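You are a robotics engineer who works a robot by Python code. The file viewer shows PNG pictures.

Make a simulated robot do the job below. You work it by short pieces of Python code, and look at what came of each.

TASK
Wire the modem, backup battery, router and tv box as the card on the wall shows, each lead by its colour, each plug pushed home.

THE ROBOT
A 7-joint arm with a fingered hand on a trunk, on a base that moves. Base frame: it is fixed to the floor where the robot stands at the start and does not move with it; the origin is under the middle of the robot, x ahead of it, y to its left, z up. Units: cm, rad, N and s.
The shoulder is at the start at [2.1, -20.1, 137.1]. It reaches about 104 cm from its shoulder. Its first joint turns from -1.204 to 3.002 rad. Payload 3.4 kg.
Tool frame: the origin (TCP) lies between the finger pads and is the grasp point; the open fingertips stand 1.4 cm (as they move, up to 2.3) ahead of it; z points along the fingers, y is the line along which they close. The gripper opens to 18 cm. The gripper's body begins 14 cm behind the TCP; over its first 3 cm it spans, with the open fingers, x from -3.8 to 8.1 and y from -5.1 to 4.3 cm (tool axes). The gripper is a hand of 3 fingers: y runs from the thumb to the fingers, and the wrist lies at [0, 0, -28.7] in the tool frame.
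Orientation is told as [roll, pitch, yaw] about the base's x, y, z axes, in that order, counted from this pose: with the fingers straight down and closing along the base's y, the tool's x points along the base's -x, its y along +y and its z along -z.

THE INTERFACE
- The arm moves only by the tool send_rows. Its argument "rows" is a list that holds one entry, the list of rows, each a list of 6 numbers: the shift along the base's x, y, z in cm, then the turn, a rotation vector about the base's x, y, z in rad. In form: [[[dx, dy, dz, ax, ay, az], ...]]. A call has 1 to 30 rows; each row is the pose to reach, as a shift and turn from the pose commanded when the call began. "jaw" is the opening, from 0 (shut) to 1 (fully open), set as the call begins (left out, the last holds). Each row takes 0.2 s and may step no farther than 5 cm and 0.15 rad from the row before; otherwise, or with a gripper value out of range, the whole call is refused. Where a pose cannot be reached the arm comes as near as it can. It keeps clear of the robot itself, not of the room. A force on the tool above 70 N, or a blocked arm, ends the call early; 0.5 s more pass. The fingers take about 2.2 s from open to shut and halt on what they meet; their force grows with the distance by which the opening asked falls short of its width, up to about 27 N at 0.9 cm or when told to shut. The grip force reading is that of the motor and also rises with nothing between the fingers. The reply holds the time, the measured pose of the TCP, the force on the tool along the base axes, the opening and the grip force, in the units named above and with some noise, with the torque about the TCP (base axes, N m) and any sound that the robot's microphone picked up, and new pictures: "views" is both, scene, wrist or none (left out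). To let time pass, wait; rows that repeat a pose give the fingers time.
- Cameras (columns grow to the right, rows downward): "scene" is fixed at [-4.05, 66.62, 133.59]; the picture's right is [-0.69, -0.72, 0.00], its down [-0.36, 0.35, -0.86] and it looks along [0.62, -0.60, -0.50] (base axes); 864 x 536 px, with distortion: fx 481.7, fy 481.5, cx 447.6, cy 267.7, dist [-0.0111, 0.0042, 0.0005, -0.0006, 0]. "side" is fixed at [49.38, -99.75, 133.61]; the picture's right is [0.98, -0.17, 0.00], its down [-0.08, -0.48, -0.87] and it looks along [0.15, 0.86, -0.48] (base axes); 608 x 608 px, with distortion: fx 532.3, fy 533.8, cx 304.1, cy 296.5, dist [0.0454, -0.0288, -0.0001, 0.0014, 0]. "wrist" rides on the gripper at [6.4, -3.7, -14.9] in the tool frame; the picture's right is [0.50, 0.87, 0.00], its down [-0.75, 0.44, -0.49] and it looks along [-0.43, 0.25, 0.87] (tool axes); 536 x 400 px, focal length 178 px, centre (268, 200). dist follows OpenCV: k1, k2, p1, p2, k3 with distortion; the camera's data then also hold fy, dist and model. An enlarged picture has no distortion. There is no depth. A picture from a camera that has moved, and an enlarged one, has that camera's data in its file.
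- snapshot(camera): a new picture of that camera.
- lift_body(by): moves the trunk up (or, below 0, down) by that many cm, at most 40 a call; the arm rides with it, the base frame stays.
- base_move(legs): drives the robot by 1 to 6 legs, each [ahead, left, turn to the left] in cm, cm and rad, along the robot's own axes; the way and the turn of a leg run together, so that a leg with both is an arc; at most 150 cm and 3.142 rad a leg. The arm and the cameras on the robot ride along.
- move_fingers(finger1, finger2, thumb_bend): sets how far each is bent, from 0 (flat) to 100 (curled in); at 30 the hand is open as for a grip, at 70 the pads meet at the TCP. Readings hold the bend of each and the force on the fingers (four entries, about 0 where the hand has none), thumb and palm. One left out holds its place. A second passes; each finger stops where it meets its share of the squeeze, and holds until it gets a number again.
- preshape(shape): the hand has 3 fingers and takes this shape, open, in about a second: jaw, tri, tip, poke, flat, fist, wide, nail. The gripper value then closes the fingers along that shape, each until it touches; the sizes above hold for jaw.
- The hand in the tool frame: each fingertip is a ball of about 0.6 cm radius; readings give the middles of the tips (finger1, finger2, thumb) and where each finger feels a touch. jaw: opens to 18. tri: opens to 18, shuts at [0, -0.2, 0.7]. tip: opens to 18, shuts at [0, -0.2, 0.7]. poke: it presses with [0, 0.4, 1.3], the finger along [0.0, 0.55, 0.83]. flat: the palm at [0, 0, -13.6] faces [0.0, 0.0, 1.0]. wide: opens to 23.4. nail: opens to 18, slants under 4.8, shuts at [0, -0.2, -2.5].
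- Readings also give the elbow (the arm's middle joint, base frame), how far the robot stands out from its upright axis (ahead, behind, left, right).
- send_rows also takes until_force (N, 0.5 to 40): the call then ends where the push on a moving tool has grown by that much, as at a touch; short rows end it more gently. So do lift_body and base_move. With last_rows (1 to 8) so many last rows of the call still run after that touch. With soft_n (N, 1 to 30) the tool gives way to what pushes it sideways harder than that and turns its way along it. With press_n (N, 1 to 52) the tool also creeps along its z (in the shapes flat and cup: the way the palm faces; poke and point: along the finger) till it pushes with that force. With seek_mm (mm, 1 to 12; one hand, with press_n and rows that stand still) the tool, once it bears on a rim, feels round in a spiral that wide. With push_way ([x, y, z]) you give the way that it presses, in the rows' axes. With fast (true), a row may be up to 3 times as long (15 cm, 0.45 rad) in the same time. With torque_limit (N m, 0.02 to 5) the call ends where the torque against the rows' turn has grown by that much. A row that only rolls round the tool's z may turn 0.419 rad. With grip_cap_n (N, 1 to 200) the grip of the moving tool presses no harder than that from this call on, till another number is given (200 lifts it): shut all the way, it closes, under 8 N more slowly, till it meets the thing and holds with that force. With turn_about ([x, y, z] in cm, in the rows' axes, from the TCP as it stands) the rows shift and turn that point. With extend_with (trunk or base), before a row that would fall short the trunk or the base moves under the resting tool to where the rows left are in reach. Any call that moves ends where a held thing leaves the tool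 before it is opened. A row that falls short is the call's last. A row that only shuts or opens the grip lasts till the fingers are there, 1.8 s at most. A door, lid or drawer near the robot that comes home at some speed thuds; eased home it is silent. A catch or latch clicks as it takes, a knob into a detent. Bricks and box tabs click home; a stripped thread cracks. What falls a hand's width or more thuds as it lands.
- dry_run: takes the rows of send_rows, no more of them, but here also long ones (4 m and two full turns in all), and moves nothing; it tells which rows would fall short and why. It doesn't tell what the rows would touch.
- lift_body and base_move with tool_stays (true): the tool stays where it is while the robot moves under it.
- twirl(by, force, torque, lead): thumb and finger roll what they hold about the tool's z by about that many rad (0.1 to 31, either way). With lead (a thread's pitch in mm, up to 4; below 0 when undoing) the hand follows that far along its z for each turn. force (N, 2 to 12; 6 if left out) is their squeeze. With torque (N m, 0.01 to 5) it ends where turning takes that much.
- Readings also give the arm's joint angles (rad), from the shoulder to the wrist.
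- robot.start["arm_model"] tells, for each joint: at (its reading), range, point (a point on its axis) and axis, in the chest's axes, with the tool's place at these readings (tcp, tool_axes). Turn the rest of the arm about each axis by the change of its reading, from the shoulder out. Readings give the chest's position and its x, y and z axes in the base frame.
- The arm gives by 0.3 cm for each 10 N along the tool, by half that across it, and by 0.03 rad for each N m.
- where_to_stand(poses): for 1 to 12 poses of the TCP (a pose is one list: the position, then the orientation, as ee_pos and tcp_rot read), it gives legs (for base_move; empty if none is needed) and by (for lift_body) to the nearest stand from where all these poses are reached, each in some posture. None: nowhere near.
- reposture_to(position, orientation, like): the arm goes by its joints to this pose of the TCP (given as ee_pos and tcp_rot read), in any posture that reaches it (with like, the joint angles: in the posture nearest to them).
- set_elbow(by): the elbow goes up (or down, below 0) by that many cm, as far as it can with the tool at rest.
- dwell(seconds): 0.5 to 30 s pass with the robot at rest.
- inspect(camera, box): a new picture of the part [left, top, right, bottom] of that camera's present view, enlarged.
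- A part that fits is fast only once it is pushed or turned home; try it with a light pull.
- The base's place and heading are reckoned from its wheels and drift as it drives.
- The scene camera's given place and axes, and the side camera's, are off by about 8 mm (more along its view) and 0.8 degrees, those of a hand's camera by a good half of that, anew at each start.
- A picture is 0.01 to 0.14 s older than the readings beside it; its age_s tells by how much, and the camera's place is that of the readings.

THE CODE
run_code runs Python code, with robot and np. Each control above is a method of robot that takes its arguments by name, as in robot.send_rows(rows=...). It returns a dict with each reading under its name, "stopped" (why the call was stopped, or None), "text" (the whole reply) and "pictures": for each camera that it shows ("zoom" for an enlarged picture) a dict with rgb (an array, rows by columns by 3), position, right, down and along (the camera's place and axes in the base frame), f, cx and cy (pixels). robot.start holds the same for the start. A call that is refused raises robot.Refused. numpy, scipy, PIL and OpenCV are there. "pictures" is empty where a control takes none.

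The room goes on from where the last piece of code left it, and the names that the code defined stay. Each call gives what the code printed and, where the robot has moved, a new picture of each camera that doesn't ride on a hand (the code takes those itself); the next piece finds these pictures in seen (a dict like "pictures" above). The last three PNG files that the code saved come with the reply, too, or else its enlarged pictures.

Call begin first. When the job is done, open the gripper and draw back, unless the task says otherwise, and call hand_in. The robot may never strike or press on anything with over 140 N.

Request:
begin()

```text
The code runs in /workdir/runs/start0.
time_s: 0.0
ee_pos: [41.75, -54.77, 113.81]
tcp_rot: [0.0, 0.002, -0.001]
force: [0.2, 0.5, 0.2]
wrist_torque: [-0.02, 0.01, -0.02]
gripper_width: 17.98
gripper_force: 0.0
shape: jaw
bend: [30.0, 30.0, 30.0]
finger forces: [0.0, 0.0, 0.0, 0.1, 0.0, 0.0]
fingertips: [[8.36, 4.86, 0.74], [-8.37, 4.79, 0.66], [-0.04, -9.6, 0.77]]
joint angles: [1.107, 1.566, -0.946, 1.962, 1.623, -1.721, -1.173]
elbow: [5.55, -58.56, 137.42]
trunk travel left (down, up): [-47.6, 6.6]
robot x, y, heading: [-0.02, -0.25, -0.002]
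stands out: [51.0, 25.6, 23.5, 66.2]
chest position: [0.3, -0.94, 137.08]
chest axes: [[1.0, 0.0, -0.0038], [0.0, 1.0, 0.0063], [0.0038, -0.0063, 1.0]]
at 0 s; pictures: scene, side
```

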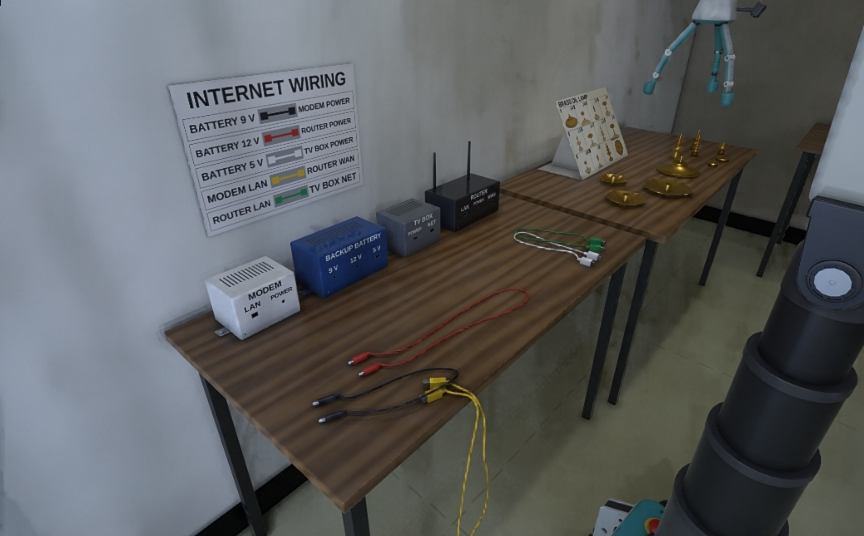

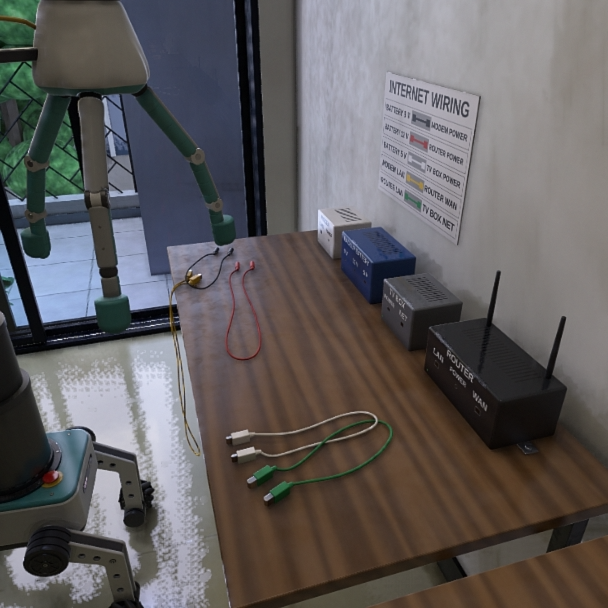

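```python
import json
print(robot.start.keys())
print(robot.start['arm_model'])
for k,v in robot.start['pictures'].items():
    print(k,{a:b for a,b in v.items() if a!='rgb'})
r=robot.inspect(camera='scene',box=[160,50,380,245])
r=robot.inspect(camera='scene',box=[195,200,405,345])
r=robot.inspect(camera='scene',box=[365,135,515,265])
print(r['text'])
print({a:b for a,b in r['pictures']['zoom'].items() if a!='rgb'})
```

```text
dict_keys(['stopped', 'text', 'time_s', 'ee_pos', 'tcp_rot', 'force', 'wrist_torque', 'gripper_width', 'gripper_force', 'shape', 'bend', 'finger forces', 'fingertips', 'joint angles', 'elbow', 'trunk travel left (down, up)', 'robot x, y, heading', 'stands out', 'chest position', 'chest axes', 'pictures', 'arm_model'])
{'at': [1.10741, 1.56504, -0.94544, 1.96175, 1.62368, -1.72124, -1.17199], 'range': [[-1.15192, 2.96706], [-0.40143, 2.56563], [-2.56563, 2.56563], [0.03491, 2.51327], [-2.86234, 2.86234], [-2.00713, 2.00713], [-3.00197, 3.00197]], 'point': [[1.79, -11.73, 0.13], [1.79, -19.23, 0.18], [1.85, -30.77, 0.23], [5.16, -57.69, 0.85], [16.73, -56.26, 2.75], [41.29, -53.04, 6.44], [41.32, -53.11, 0.94]], 'axis': [[0.0, -1.0, 0.0063], [-0.4457, -0.0057, -0.8952], [0.0051, -1.0, 0.0038], [-0.1627, 0.0029, 0.9867], [0.9103, 0.3863, 0.149], [0.3888, -0.9212, 0.0132], [0.0043, -0.0125, -0.9999]], 'slides': [False, False, False, False, False, False, False], 'tcp': [41.41, -53.4, -22.28], 'tool_axes': [[-1.0, -0.0007, -0.0043], [-0.0006, 0.9999, -0.0125], [0.0043, -0.0125, -0.9999]]}
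scene {'position': array([ -4.05,  66.62, 133.59]), 'right': array([-0.6908, -0.7231,  0.    ]), 'down': array([-0.3645,  0.3482, -0.8636]), 'along': array([ 0.6245, -0.5966, -0.5041]), 'f': 481.7, 'cx': 447.6, 'cy': 267.7, 'fy': 481.5, 'dist': array([-0.0111,  0.0042,  0.0005, -0.0006,  0.    ]), 'model': 'radial', 'age_s': 0.023}
wrist {'position': array([ 35.37, -58.46, 128.65]), 'right': array([-0.5009,  0.8656,  0.0014]), 'down': array([0.7541, 0.4355, 0.4915]), 'along': array([ 0.4248,  0.2472, -0.8709]), 'f': 178.0, 'cx': 268.0, 'cy': 200.0, 'age_s': 0.054}
side {'position': array([ 49.38, -99.75, 133.61]), 'right': array([ 0.9848, -0.1736,  0.    ]), 'down': array([-0.0842, -0.4776, -0.8745]), 'along': array([ 0.1518,  0.8612, -0.485 ]), 'f': 532.3, 'cx': 304.1, 'cy': 296.5, 'fy': 533.8, 'dist': array([ 0.0454, -0.0288, -0.0001,  0.0014,  0.    ]), 'model': 'radial', 'age_s': 0.045}
4.13 times; it has an f, cx and cy of its own
{'position': array([ -4.05,  66.62, 133.59]), 'right': array([-0.6908, -0.7231,  0.    ]), 'down': array([-0.3645,  0.3482, -0.8636]), 'along': array([ 0.6245, -0.5966, -0.5041]), 'f': 1987.2, 'cx': 463.0, 'cy': 548.5, 'age_s': 0.023}
at 0 s; pictures: 002_zoom.png, 003_zoom.png, 004_zoom.png
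```

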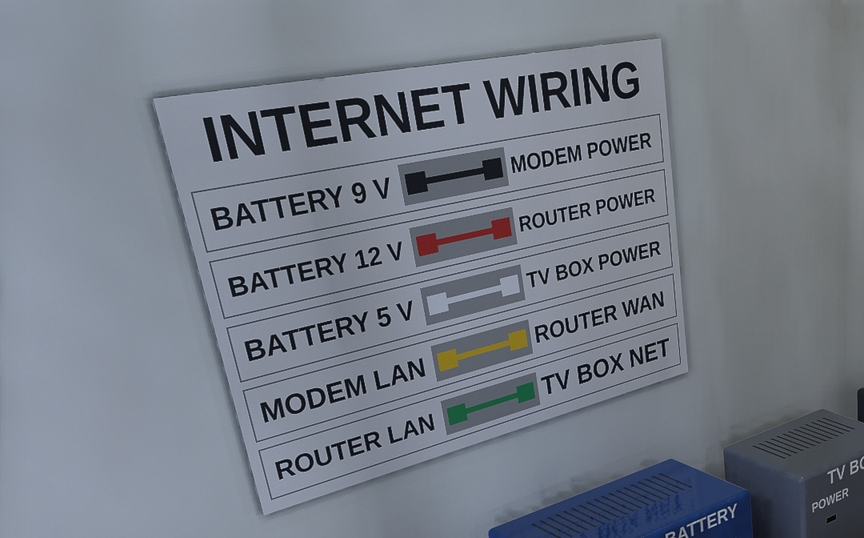

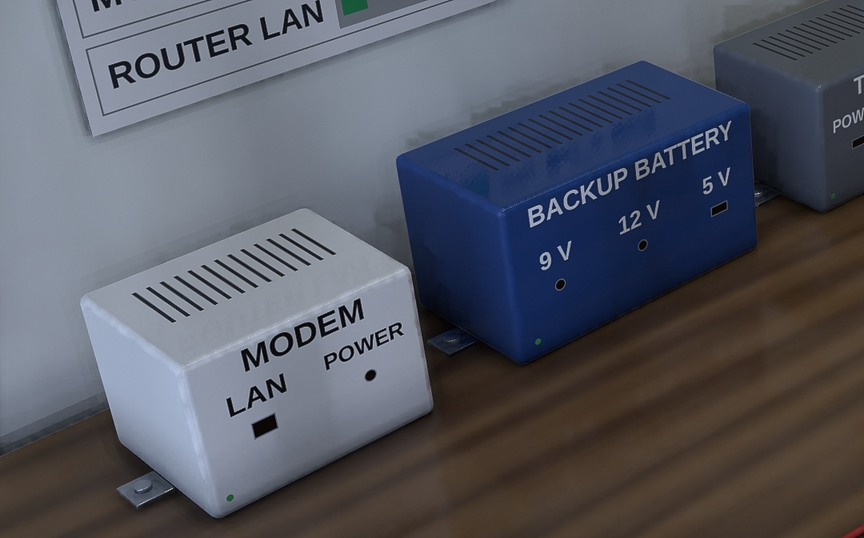

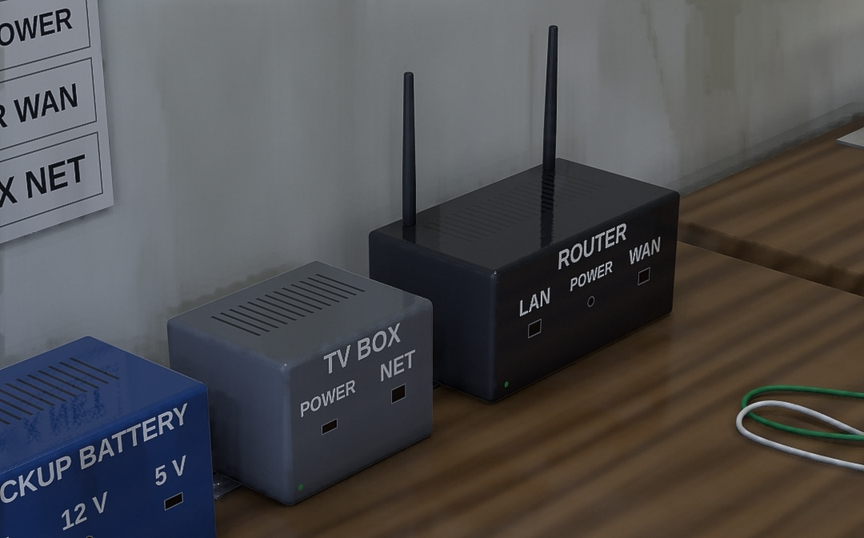

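```python
r=robot.inspect(camera='scene',box=[300,335,480,445])
r=robot.inspect(camera='scene',box=[500,205,630,285])
r=robot.inspect(camera='side',box=[210,400,340,520])
```

```text
at 0 s; pictures: 005_zoom.png, 006_zoom.png, 007_zoom.png
```

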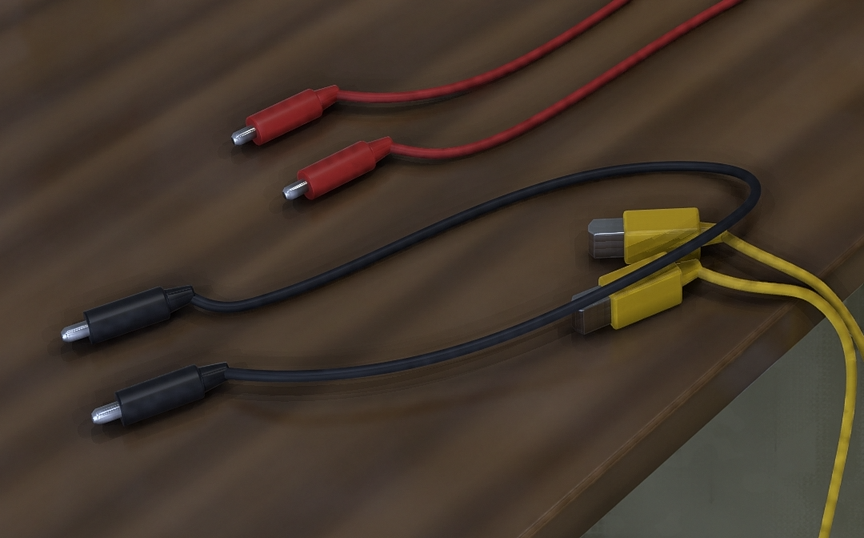

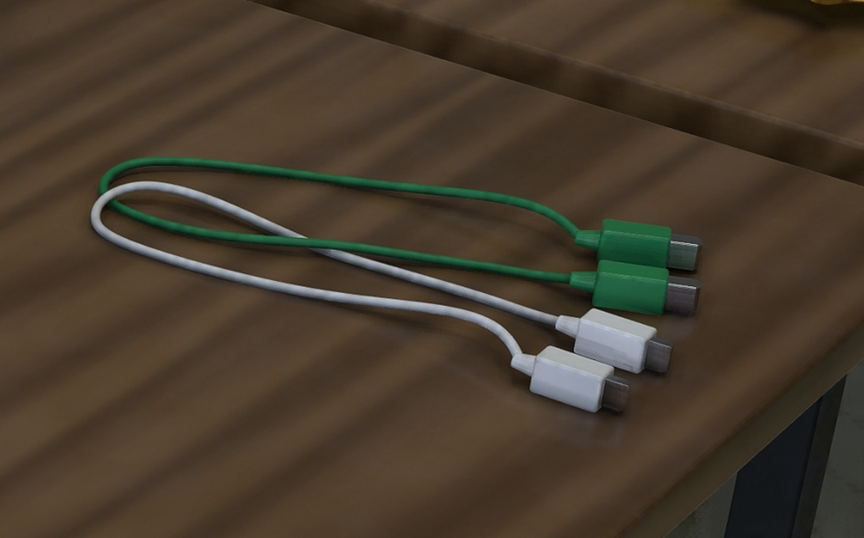

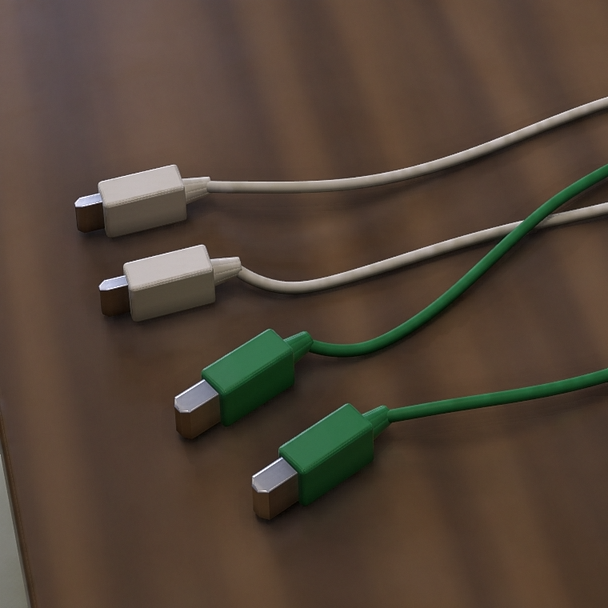

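```python
r=robot.inspect(camera='side',box=[165,225,275,335])
r=robot.inspect(camera='side',box=[370,260,580,470])
r=robot.inspect(camera='side',box=[300,190,440,330])
```

```text
at 0 s; pictures: 008_zoom.png, 009_zoom.png, 010_zoom.png
```

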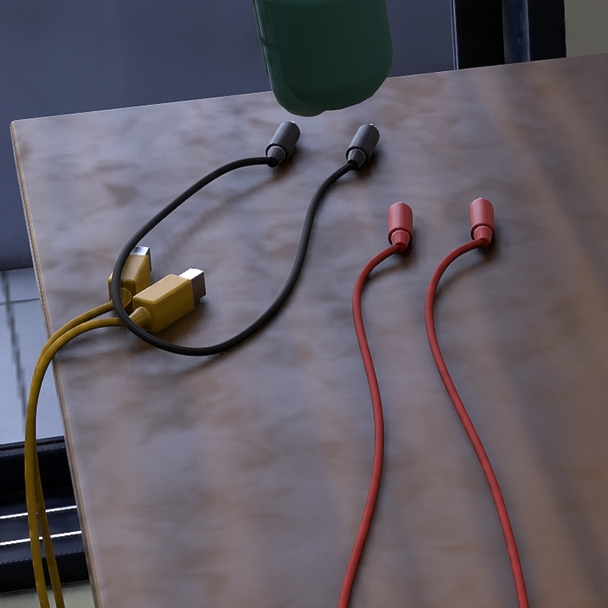

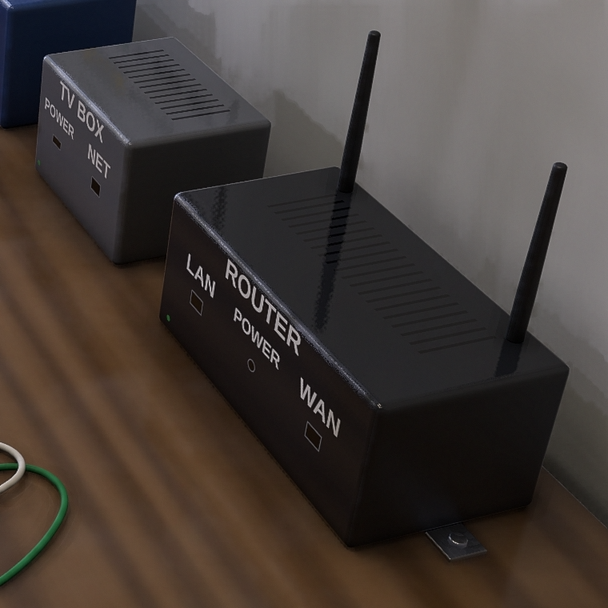

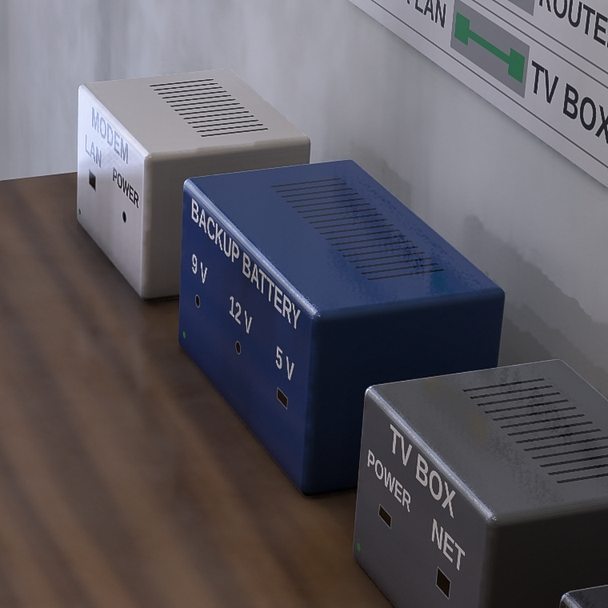

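```python
import cv2
from PIL import Image, ImageDraw
from scipy.spatial.transform import Rotation as Rot
np.set_printoptions(precision=2,suppress=True,linewidth=160)
def ray(p,u,v):
    if 'dist' in p and p.get('dist') is not None:
        K=np.array([[p['f'],0,p['cx']],[0,p.get('fy',p['f']),p['cy']],[0,0,1]])
        x,y=cv2.undistortPoints(np.array([[[u,v]]],float),K,np.array(p['dist'],float))[0,0]
    else:
        x=(u-p['cx'])/p['f'];y=(v-p['cy'])/p.get('fy',p['f'])
    d=np.array(p['along'])+x*np.array(p['right'])+y*np.array(p['down'])
    return np.array(p['position'],float),d/np.linalg.norm(d)
def tri(rays):
    A=np.zeros((3,3));b=np.zeros(3)
    for o,d in rays:
        M=np.eye(3)-np.outer(d,d);A+=M;b+=M@o
    X=np.linalg.solve(A,b)
    return X,[round(float(np.linalg.norm(np.cross(X-o,d))),2) for o,d in rays]
def onz(p,u,v,z):
    o,d=ray(p,u,v);return o+d*(z-o[2])/d[2]
def onx(p,u,v,x):
    o,d=ray(p,u,v);return o+d*(x-o[0])/d[0]
def proj(p,X):
    d=np.array(X,float)-p['position'];z=d@p['along']
    x=d@p['right']/z;y=d@p['down']/z
    if 'dist' in p:
        k1,k2,p1,p2,k3=p['dist'];r2=x*x+y*y;g=1+k1*r2+k2*r2*r2
        x,y=x*g+2*p1*x*y+p2*(r2+2*x*x),y*g+p1*(r2+2*y*y)+2*p2*x*y
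    return np.array([p['cx']+p['f']*x,p['cy']+p.get('fy',p['f'])*y])
def zoom(cam,box):
    return robot.inspect(camera=cam,box=[int(b) for b in box])['pictures']['zoom']
Z={}
Z['sA']=zoom('scene',[195,200,405,345]);Z['sB']=zoom('scene',[365,135,515,265])
Z['dA']=zoom('side',[300,190,440,330]);Z['dB']=zoom('side',[370,260,580,470])
Z['sP']=zoom('scene',[300,335,480,445]);Z['sQ']=zoom('scene',[500,205,630,285]);Z['dQ']=zoom('side',[210,400,340,520]);Z['dP']=zoom('side',[165,225,275,335])
obs={'modemLAN':[('sA',264,426),('dA',92,180)],'modemPWR':[('sA',370,375),('dA',124,216)],
'b9':[('sA',560,285),('dA',197,300)],'b12':[('sA',642,245),('dA',238,348)],'b5':[('sA',718,208),('dA',282,398)],
'tvP':[('sB',329,426),('dA',385,516)],'tvN':[('sB',398,393),('dA',443,582)],
'rLAN':[('sB',534,328),('dB',196,302)],'rP':[('sB',591,301),('dB',251,366)],'rWAN':[('sB',643,276),('dB',313,435)],
'red1tip':[('sP',234,139),('dP',484,199)],'red1tail':[('sP',338,95),('dP',481,243)],
'red2tail':[('sP',390,146),('dP',398,247)],'blk1tail':[('sP',193,296),('dP',352,165)],'blk2tail':[('sP',227,373),('dP',270,161)],
'g1tail':[('sQ',577,238),('dQ',388,414)],'g2tail':[('sQ',571,279),('dQ',311,343)],'w1tail':[('sQ',557,322),('dQ',240,266)],'w2tail':[('sQ',513,361),('dQ',209,185)],
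'rcornerbot':[('sB',672,314),('dB',350,546)],
}
P0={}
for k,o in obs.items():
    X,e=tri([ray(Z[a],u,v) for a,u,v in o]);P0[k]=X;print(k,X,e)
S=robot.start['pictures']
print('corner',tri([ray(S['scene'],343,505),ray(S['side'],168,246)]))
Image.fromarray(S['wrist']['rgb']).save('w.png')
```

```text
modemLAN [79.34 40.16 76.15] [0.61, 0.61]
modemPWR [80.04 33.65 76.18] [0.52, 0.52]
b9 [81.44 20.39 76.12] [0.35, 0.35]
b12 [82.19 13.85 76.06] [0.33, 0.33]
b5 [82.89  7.35 76.08] [0.26, 0.26]
tvP [84.28 -5.95 76.07] [0.09, 0.09]
tvN [ 84.95 -12.45  76.09] [0.0, 0.0]
rLAN [ 86.45 -26.68  76.06] [0.16, 0.16]
rP [ 87.12 -33.25  76.04] [0.23, 0.23]
rWAN [ 87.84 -39.64  76.05] [0.34, 0.34]
red1tip [58.68 32.09 72.04] [0.41, 0.41]
red1tail [58.13 27.5  71.9 ] [0.42, 0.42]
red2tail [54.22 27.79 71.88] [0.44, 0.44]
blk1tail [52.61 37.81 71.85] [0.52, 0.52]
blk2tail [48.59 38.97 71.89] [0.56, 0.56]
g1tail [ 56.88 -45.51  71.92] [0.48, 0.48]
g2tail [ 54.96 -42.12  71.86] [0.41, 0.41]
w1tail [ 53.13 -38.35  71.9 ] [0.32, 0.32]
w2tail [ 52.51 -34.3   71.88] [0.27, 0.27]
rcornerbot [ 88.53 -43.88  71.61] [0.53, 0.53]
corner (array([35.46, 48.58, 71.04]), [0.41, 0.41])
at 0 s; pictures: w.png
```

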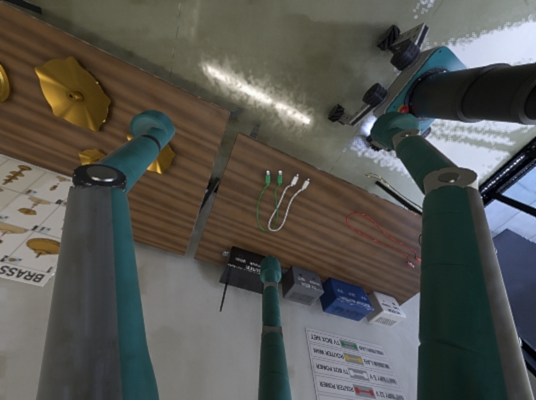

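```python
R0=np.diag([-1.,1,-1])
def RfromE(e): return Rot.from_euler('xyz',e).as_matrix()@R0
def EfromR(R): return Rot.from_matrix(R@R0.T).as_euler('xyz')
def rv(v): return Rot.from_rotvec(np.array(v,float)).as_matrix()
last=[robot.start]
def upd(r):
    if 'ee_pos' in r: last[0]=r
    return r
def pose():
    r=last[0];return np.array(r['ee_pos'],float),RfromE(r['tcp_rot'])
def brief(r=None):
    r=r or last[0]
    print('t',r['time_s'],'p',r['ee_pos'],'e',r['tcp_rot'],'F',r['force'],'w',r['gripper_width'],'gf',r['gripper_force'],'ff',r['finger forces'],'stop',r['stopped'])
def mkrows(dp,dr,step=3.0,astep=0.12,n=None):
    dp=np.array(dp,float);dr=np.array(dr,float)
    if n is None: n=int(max(1,np.ceil(np.linalg.norm(dp)/step),np.ceil(np.linalg.norm(dr)/astep)))
    return [list(map(float,np.r_[dp,dr]*(i+1)/n)) for i in range(n)]
def send(rows,**k):
    return upd(robot.send_rows(rows=[rows],**k))
def goto(p=None,R=None,step=3.0,astep=0.12,hold=0,quiet=False,**k):
    for it in range(6):
        p0,Rc=pose()
        dp=np.zeros(3) if p is None else np.array(p,float)-p0
        dr=np.zeros(3) if R is None else Rot.from_matrix(R@Rc.T).as_rotvec()
        rows=mkrows(dp,dr,step,astep)
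        done=len(rows)+hold<=30
        rows=rows+[rows[-1]]*hold if done else rows[:min(30,len(rows)-1)]
        r=send(rows,**k)
        if done or r['stopped']: break
    if not quiet: brief(r)
    return r
def dry(p,R):
    p0,Rc=pose()
    rows=mkrows(np.array(p,float)-p0,Rot.from_matrix(R@Rc.T).as_rotvec(),n=15)
    r=robot.dry_run(rows=[rows]);print(r['text']);return r
TH=0.106
nrm=np.array([np.cos(TH),np.sin(TH),0]);lat=np.array([-np.sin(TH),np.cos(TH),0]);up=np.array([0,0,1.])
def Rg(yaw,tilt,roll=0,flip=False):
    # plug points along heading yaw; hand leans back by tilt (fingers point forward-down); roll about plug axis
    return rv([0,0,yaw])@rv([roll,0,0])@rv([0,-tilt,0])@(rv([0,0,np.pi]) if flip else np.eye(3))@R0
for k in ['modemLAN','b12','rWAN']:
    for fl in (False,True):
        R=Rg(TH,0.7,0,fl)
        print(k,fl,robot.where_to_stand(poses=[list(P0[k]-3*nrm)+list(EfromR(R))])['text'])
```

```text
modemLAN False legs: [[15.0, 15.0, 0.0]]
by: -20.0
modemLAN True legs: [[15.0, 15.0, 0.0]]
by: -20.0
b12 False legs: []
by: -40.0
b12 True legs: []
by: -40.0
rWAN False legs: []
by: -40.0
rWAN True legs: []
by: -40.0
at 0 s; pictures: scene, side
```

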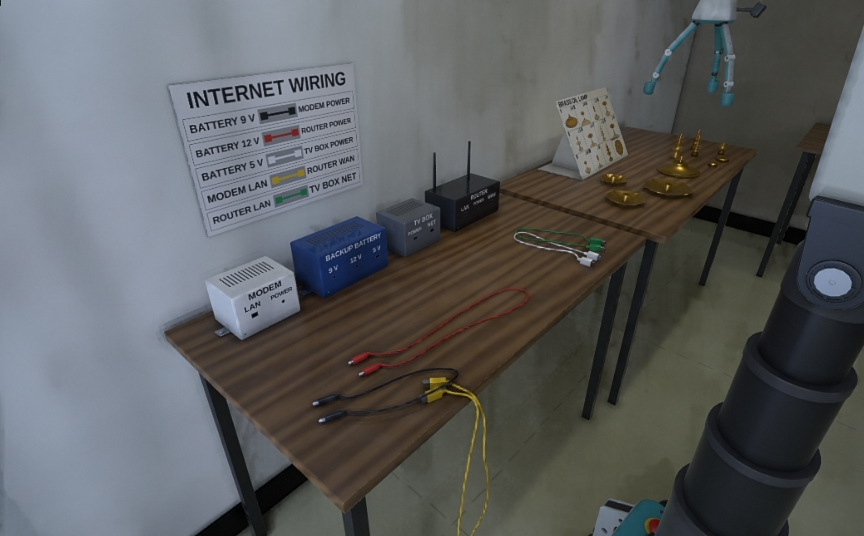

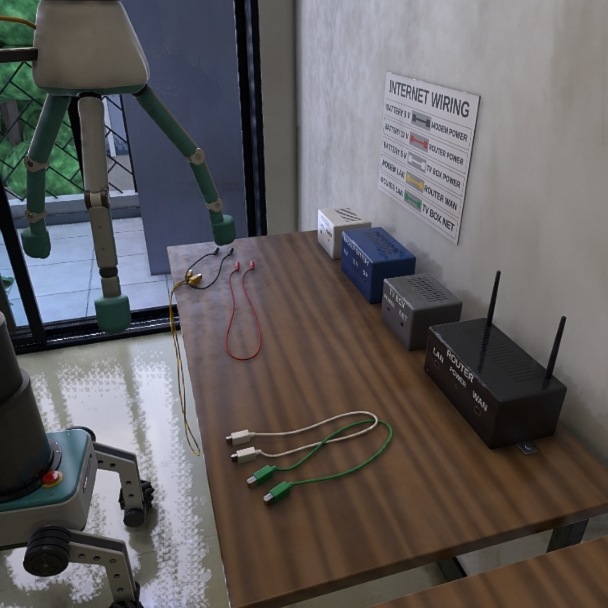

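```python
r=upd(robot.lift_body(by=-18));print(r['text'])
r=goto([53,-40,82],RfromE([0,0,0]),jaw=0.3,views='wrist')
print(r['text'])
W=r['pictures']['wrist']
Image.fromarray(W['rgb']).resize((1072,800),Image.LANCZOS).save('w.png')
print(proj(W,P0['w1tail']))
```

```text
time_s: 3.4
ee_pos: [41.74, -54.85, 95.94]
tcp_rot: [0.0, 0.0, -0.001]
force: [-0.2, -0.1, 0.0]
wrist_torque: [-0.02, -0.02, 0.0]
gripper_width: 17.98
gripper_force: 0.0
shape: jaw
bend: [30.0, 30.0, 30.0]
finger forces: [0.1, 0.1, 0.1, 0.0, 0.0, 0.1]
fingertips: [[8.36, 4.86, 0.74], [-8.37, 4.79, 0.66], [-0.04, -9.6, 0.77]]
joint angles: [0.757, 1.669, -0.574, 2.019, 1.681, -1.639, -1.178]
elbow: [5.1, -58.7, 122.24]
trunk travel left (down, up): [-29.6, 24.6]
robot x, y, heading: [-0.01, -0.25, -0.002]
stands out: [50.9, 25.6, 23.5, 66.4]
chest position: [2.43, -0.76, 119.06]
chest axes: [[0.9971, 0.0005, -0.0755], [0.0, 1.0, 0.0063], [0.0755, -0.0063, 0.9971]]
t 6.3 p [52.93, -39.79, 82.03] e [0.0, 0.002, -0.001] F [-0.4, 0.1, -0.5] w 5.34 gf 0.1 ff [0.1, 0.0, 0.0, 0.0, 0.0, 0.1] stop None
time_s: 6.3
ee_pos: [52.93, -39.79, 82.03]
tcp_rot: [0.0, 0.002, -0.001]
force: [-0.4, 0.1, -0.5]
wrist_torque: [-0.01, -0.03, -0.03]
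gripper_width: 5.34
gripper_force: 0.1
shape: jaw
bend: [58.0, 58.0, 58.0]
finger forces: [0.1, 0.0, 0.0, 0.0, 0.0, 0.1]
fingertips: [[2.87, 1.68, 0.76], [-2.79, 1.7, 0.83], [-0.03, -3.31, 0.71]]
joint angles: [0.791, 1.091, -0.717, 1.943, 1.251, -1.751, -0.909]
elbow: [19.13, -53.06, 105.92]
joints allow a turn about the tool's z of: [4.014, -2.094]
trunk travel left (down, up): [-29.6, 24.6]
robot x, y, heading: [-0.02, -0.25, -0.002]
stands out: [59.9, 25.5, 23.5, 62.3]
chest position: [2.51, -0.62, 119.09]
chest axes: [[0.9971, 0.0005, -0.0767], [0.0, 1.0, 0.0054], [0.0767, -0.0054, 0.997]]
[276.92 165.54]
at 6 s; pictures: scene, side, w.png
```

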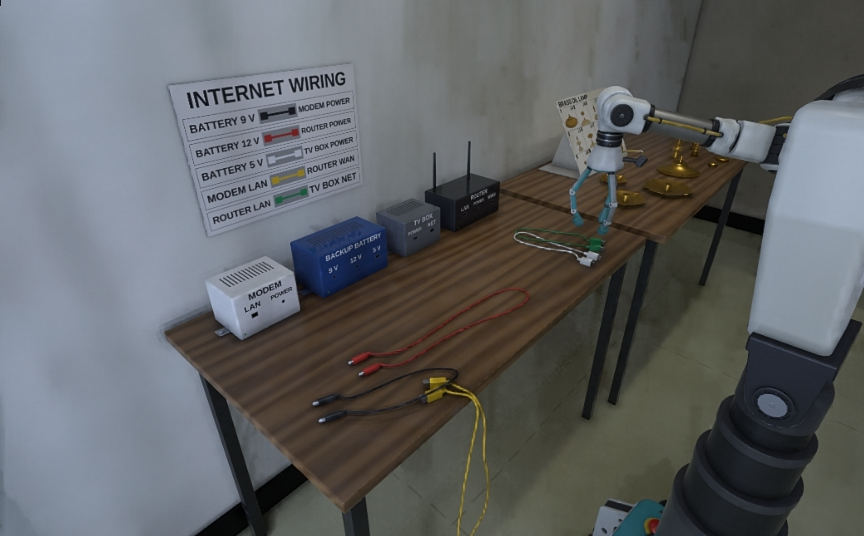

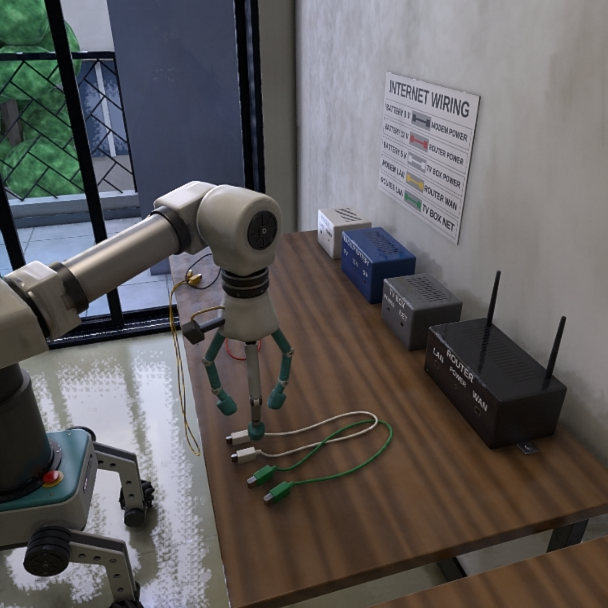

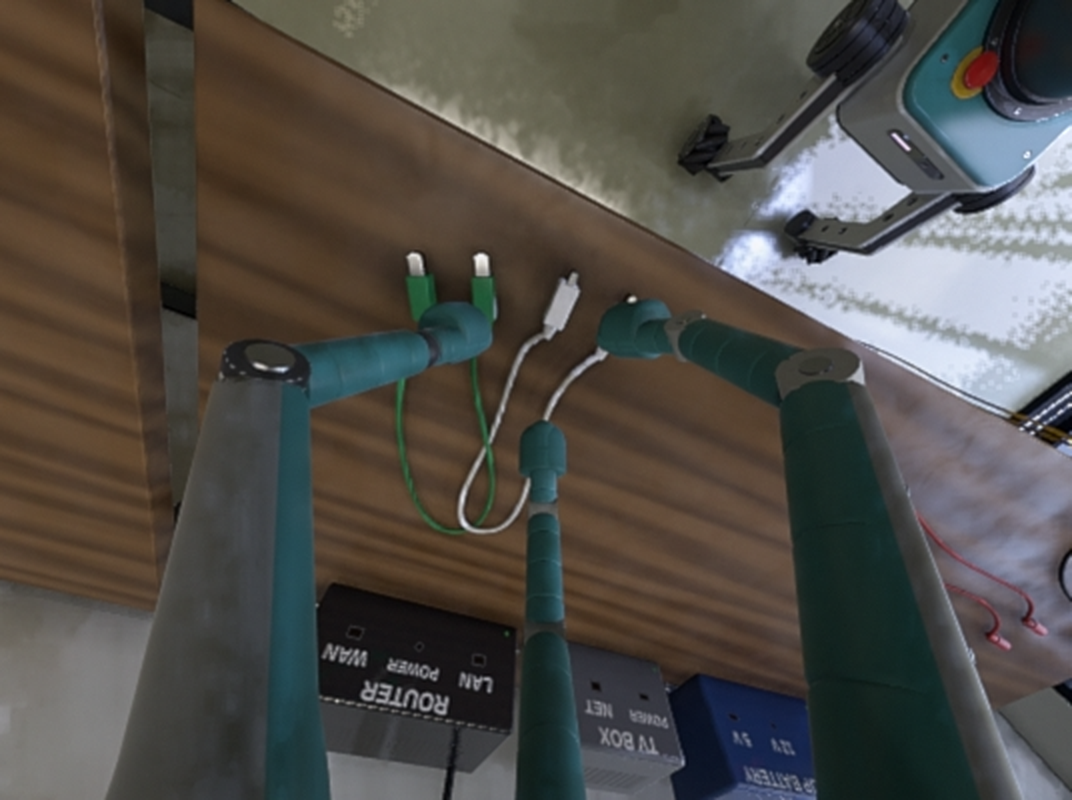

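```python
r=goto([55,-39,77],RfromE([0,0,0]),jaw=0.7,views='wrist',hold=3)
W=r['pictures']['wrist']
def zat(cam,p,X,hw):
    u,v=proj(p,X);H,Wd=p['rgb'].shape[:2];hh=hw*H/Wd
    u=min(max(u,hw),Wd-hw);v=min(max(v,hh),H-hh)
    return zoom(cam,[round(u-hw),round(v-hh),round(u+hw),round(v+hh)])
z1=zat('wrist',W,[51,-36.5,72],50);z2=zat('wrist',W,[54,-45,72],50)
print(z1['rgb'].shape,z1['f'])
z3=zoom('side',[215,415,300,500])
```

```text
t 7.4 p [55.06, -39.01, 76.85] e [0.001, 0.004, -0.001] F [-0.8, -0.5, -1.0] w 12.72 gf 0.1 ff [0.0, 0.0, 0.1, 0.0, 0.1, 0.1] stop None
(400, 536, 3) 954.2
at 7 s; pictures: scene, side, 030_zoom.png, 031_zoom.png, 032_zoom.png
```

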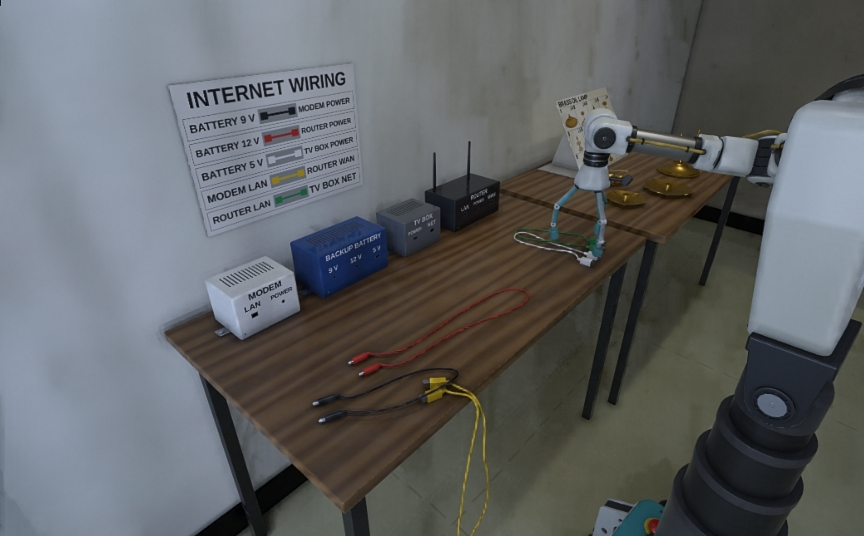

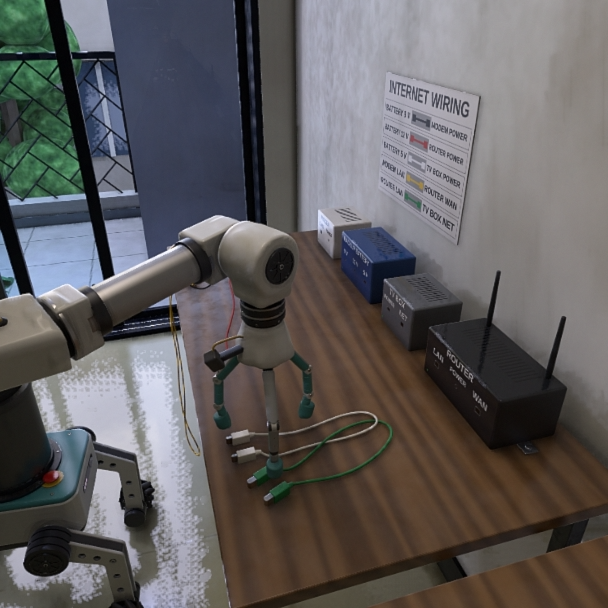

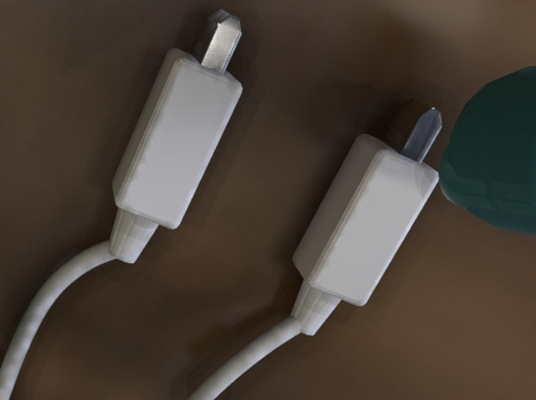

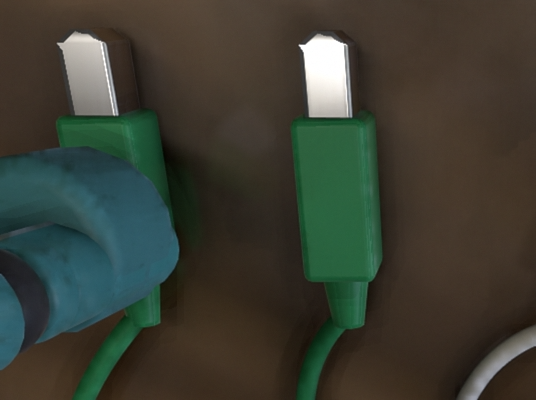

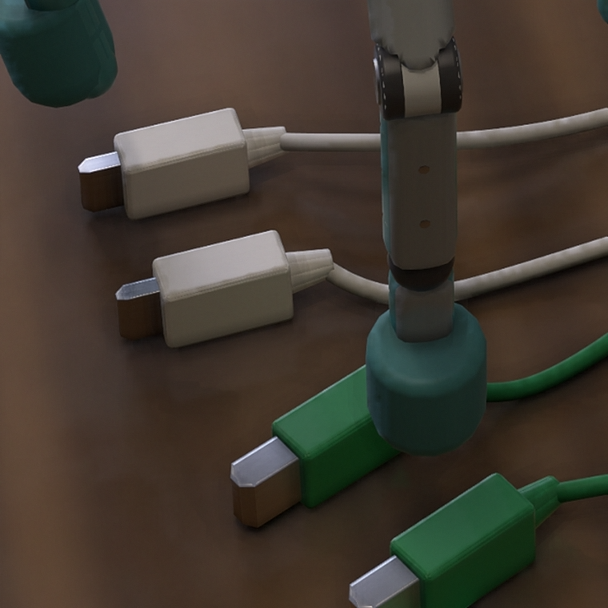

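```python
r=goto([55,-42,100],RfromE([0,0,0]))
r=goto(None,None,jaw=0.075,hold=8,views='wrist')
print(r['text'])
W=r['pictures']['wrist'];p,R=pose()
z1=zat('wrist',W,p,55)
z2=zat('side',S['side'],p+[0,0,6],110)
z3=zat('scene',S['scene'],p+[0,0,6],72)
```

```text
t 9.5 p [54.79, -42.15, 100.0] e [0.001, -0.003, 0.002] F [0.1, 0.0, -0.5] w 12.73 gf 0.1 ff [0.0, 0.0, 0.0, 0.0, 0.0, 0.0] stop None
t 13.1 p [54.79, -42.15, 99.98] e [0.001, -0.001, 0.002] F [-0.1, 0.6, -0.5] w 1.29 gf 0.1 ff [0.1, 0.0, 0.0, 0.0, 0.0, 0.1] stop None
time_s: 13.1
ee_pos: [54.79, -42.15, 99.98]
tcp_rot: [0.001, -0.001, 0.002]
force: [-0.1, 0.6, -0.5]
mean force: [-0.04, 0.13, -0.16]
wrist_torque: [0.03, 0.02, -0.02]
gripper_width: 1.29
gripper_force: 0.1
shape: jaw
bend: [67.0, 67.0, 67.0]
finger forces: [0.1, 0.0, 0.0, 0.0, 0.0, 0.1]
fingertips: [[1.06, 0.86, 0.75], [-1.03, 0.58, 0.79], [-0.05, -1.31, 0.72]]
joint angles: [1.447, 1.157, -1.038, 1.843, 1.58, -1.927, -0.909]
elbow: [22.0, -54.3, 116.64]
joints allow a turn about the tool's z of: [3.84, -1.92]
trunk travel left (down, up): [-29.6, 24.6]
robot x, y, heading: [-0.02, -0.25, -0.002]
stands out: [60.9, 25.5, 23.5, 62.9]
chest position: [2.85, -0.63, 118.81]
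chest axes: [[0.9968, 0.0004, -0.0799], [0.0, 1.0, 0.0056], [0.0799, -0.0056, 0.9968]]
at 13 s; pictures: scene, side, 036_zoom.png, 037_zoom.png, 038_zoom.png
```

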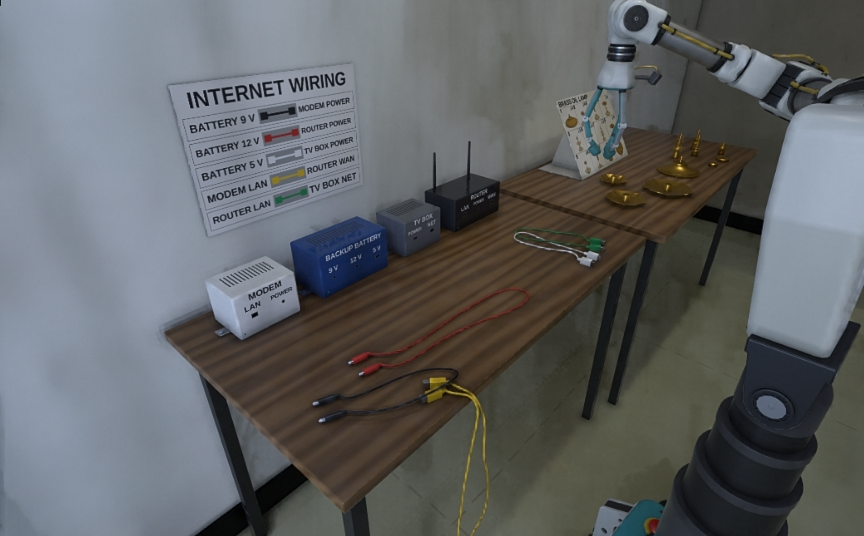

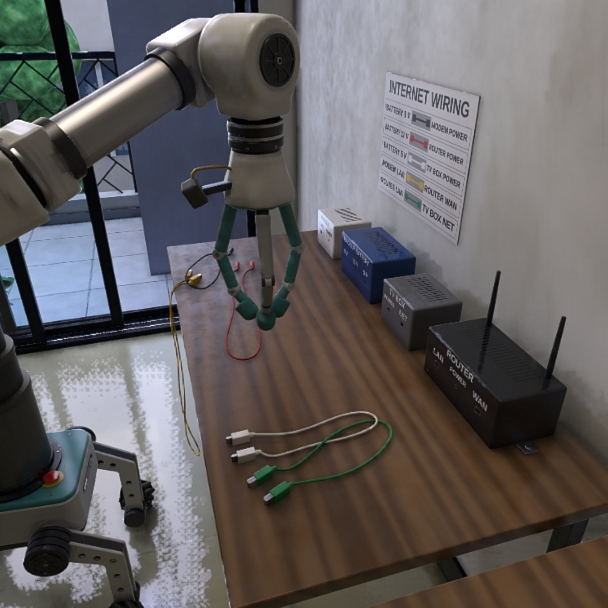

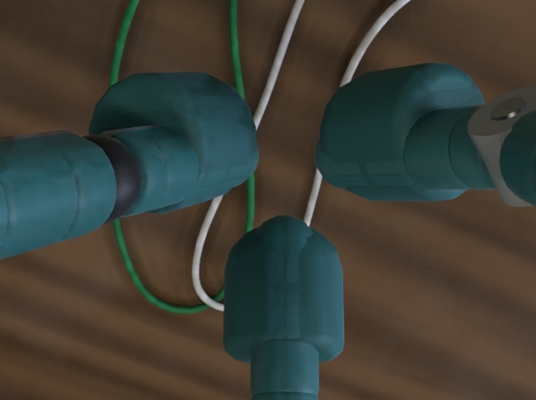

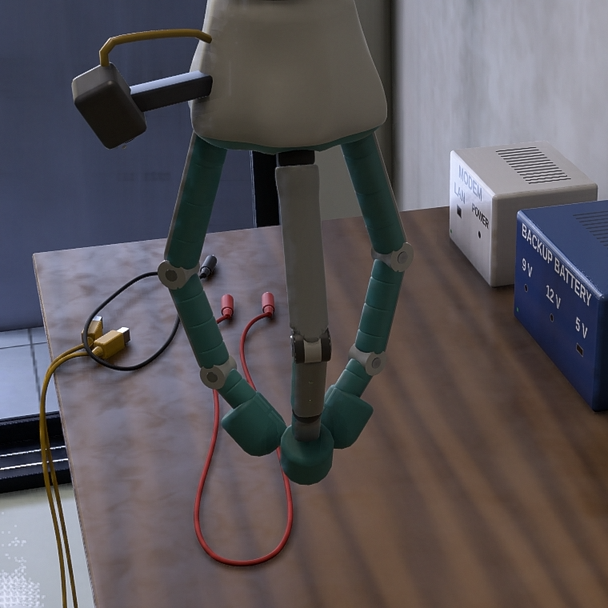

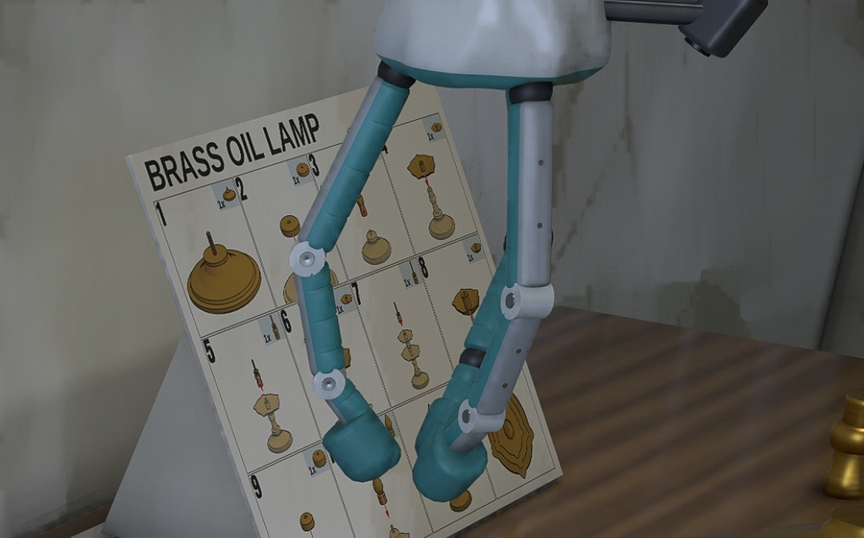

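```python
def mf(f1=None,f2=None,th=None,quiet=False):
    k={}
    if f1 is not None:k['finger1']=float(f1)
    if f2 is not None:k['finger2']=float(f2)
    if th is not None:k['thumb_bend']=float(th)
    r=upd(robot.move_fingers(**k))
    if not quiet: print(r['bend'],r['fingertips'],r['finger forces'],r['gripper_width'],r['gripper_force'],r['stopped'])
    return r
mf(55,55,55)
for b in [0,10,20,40,60,65,70,75,80,90,100]:
    r=mf(None,b,None)
print(r['text'])
p,R=pose()
z2=zat('side',S['side'],p+[0,0,6],110)
z3=zat('scene',S['scene'],p+[0,0,6],72)
z1=zat('wrist',W,p,130)
```

```text
[55.0, 55.0, 55.0] [[3.44, 1.93, 0.71], [-3.38, 1.98, 0.85], [-0.08, -4.03, 0.8]] [0.0, 0.1, 0.0, 0.1, 0.0, 0.0] 5.36 0.1 None
[55.0, 17.0, 55.0] [[3.55, 1.95, 0.68], [-10.0, 5.8, -0.54], [-0.08, -4.03, 0.8]] [0.1, 0.1, 0.0, 0.0, 0.0, 0.0] 5.43 0.0 None
[55.0, 10.0, 55.0] [[3.55, 1.95, 0.68], [-10.94, 6.18, -0.61], [-0.08, -4.03, 0.8]] [0.0, 0.0, 0.1, 0.0, 0.0, 0.1] 5.43 0.0 None
[55.0, 20.0, 55.0] [[3.55, 1.95, 0.68], [-9.7, 5.53, 0.16], [-0.08, -4.03, 0.8]] [0.0, 0.0, 0.0, 0.0, 0.0, 0.0] 5.43 0.0 None
[55.0, 39.0, 55.0] [[3.55, 1.95, 0.68], [-6.64, 3.84, 0.8], [-0.08, -4.03, 0.8]] [0.0, 0.0, 0.0, 0.0, 0.0, 0.1] 5.43 0.1 None
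[55.0, 60.0, 55.0] [[3.55, 1.95, 0.68], [-2.46, 1.47, 0.67], [-0.08, -4.03, 0.8]] [0.0, 0.1, 0.1, 0.1, 0.1, 0.0] 5.43 0.0 None
[55.0, 65.0, 55.0] [[3.55, 1.95, 0.68], [-1.57, 0.98, 0.73], [-0.08, -4.03, 0.8]] [0.1, 0.1, 0.0, 0.0, 0.0, 0.1] 5.43 0.1 None
[55.0, 70.0, 55.0] [[3.55, 1.95, 0.68], [-0.57, 0.26, 0.67], [-0.08, -4.03, 0.8]] [0.0, 0.0, 0.0, 0.1, 0.0, 0.1] 5.43 0.0 None
[55.0, 75.0, 55.0] [[3.55, 1.95, 0.68], [0.65, -0.43, -0.2], [-0.08, -4.03, 0.8]] [0.0, 0.1, 0.0, 0.0, 0.0, 0.0] 5.43 0.1 None
[55.0, 80.0, 55.0] [[3.55, 1.95, 0.68], [1.79, -1.01, -1.3], [-0.08, -4.03, 0.8]] [0.0, 0.0, 0.0, 0.0, 0.1, 0.1] 5.43 0.1 None
[55.0, 90.0, 55.0] [[3.55, 1.95, 0.68], [3.34, -1.83, -4.09], [-0.08, -4.03, 0.8]] [0.1, 0.0, 0.0, 0.1, 0.1, 0.0] 5.43 0.1 None
[55.0, 100.0, 55.0] [[3.55, 1.95, 0.68], [3.85, -2.17, -6.95], [-0.08, -4.03, 0.8]] [0.0, 0.1, 0.0, 0.0, 0.1, 0.1] 5.43 0.0 None
time_s: 25.9
ee_pos: [54.79, -42.15, 99.98]
tcp_rot: [0.001, -0.003, 0.002]
force: [-0.5, -0.1, 0.7]
mean force: [-0.09, -0.05, 0.13]
wrist_torque: [-0.01, -0.02, 0.03]
gripper_width: 5.43
gripper_force: 0.0
shape: fingers
bend: [55.0, 100.0, 55.0]
finger forces: [0.0, 0.1, 0.0, 0.0, 0.1, 0.1]
fingertips: [[3.55, 1.95, 0.68], [3.85, -2.17, -6.95], [-0.08, -4.03, 0.8]]
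joint angles: [1.447, 1.157, -1.038, 1.843, 1.58, -1.927, -0.909]
elbow: [22.0, -54.3, 116.64]
trunk travel left (down, up): [-29.6, 24.6]
robot x, y, heading: [-0.02, -0.25, -0.002]
stands out: [60.0, 25.5, 23.5, 62.9]
chest position: [2.85, -0.63, 118.81]
chest axes: [[0.9968, 0.0004, -0.0799], [0.0, 1.0, 0.0056], [0.0799, -0.0056, 0.9968]]
at 26 s; pictures: scene, side, 052_zoom.png, 053_zoom.png, 054_zoom.png
```

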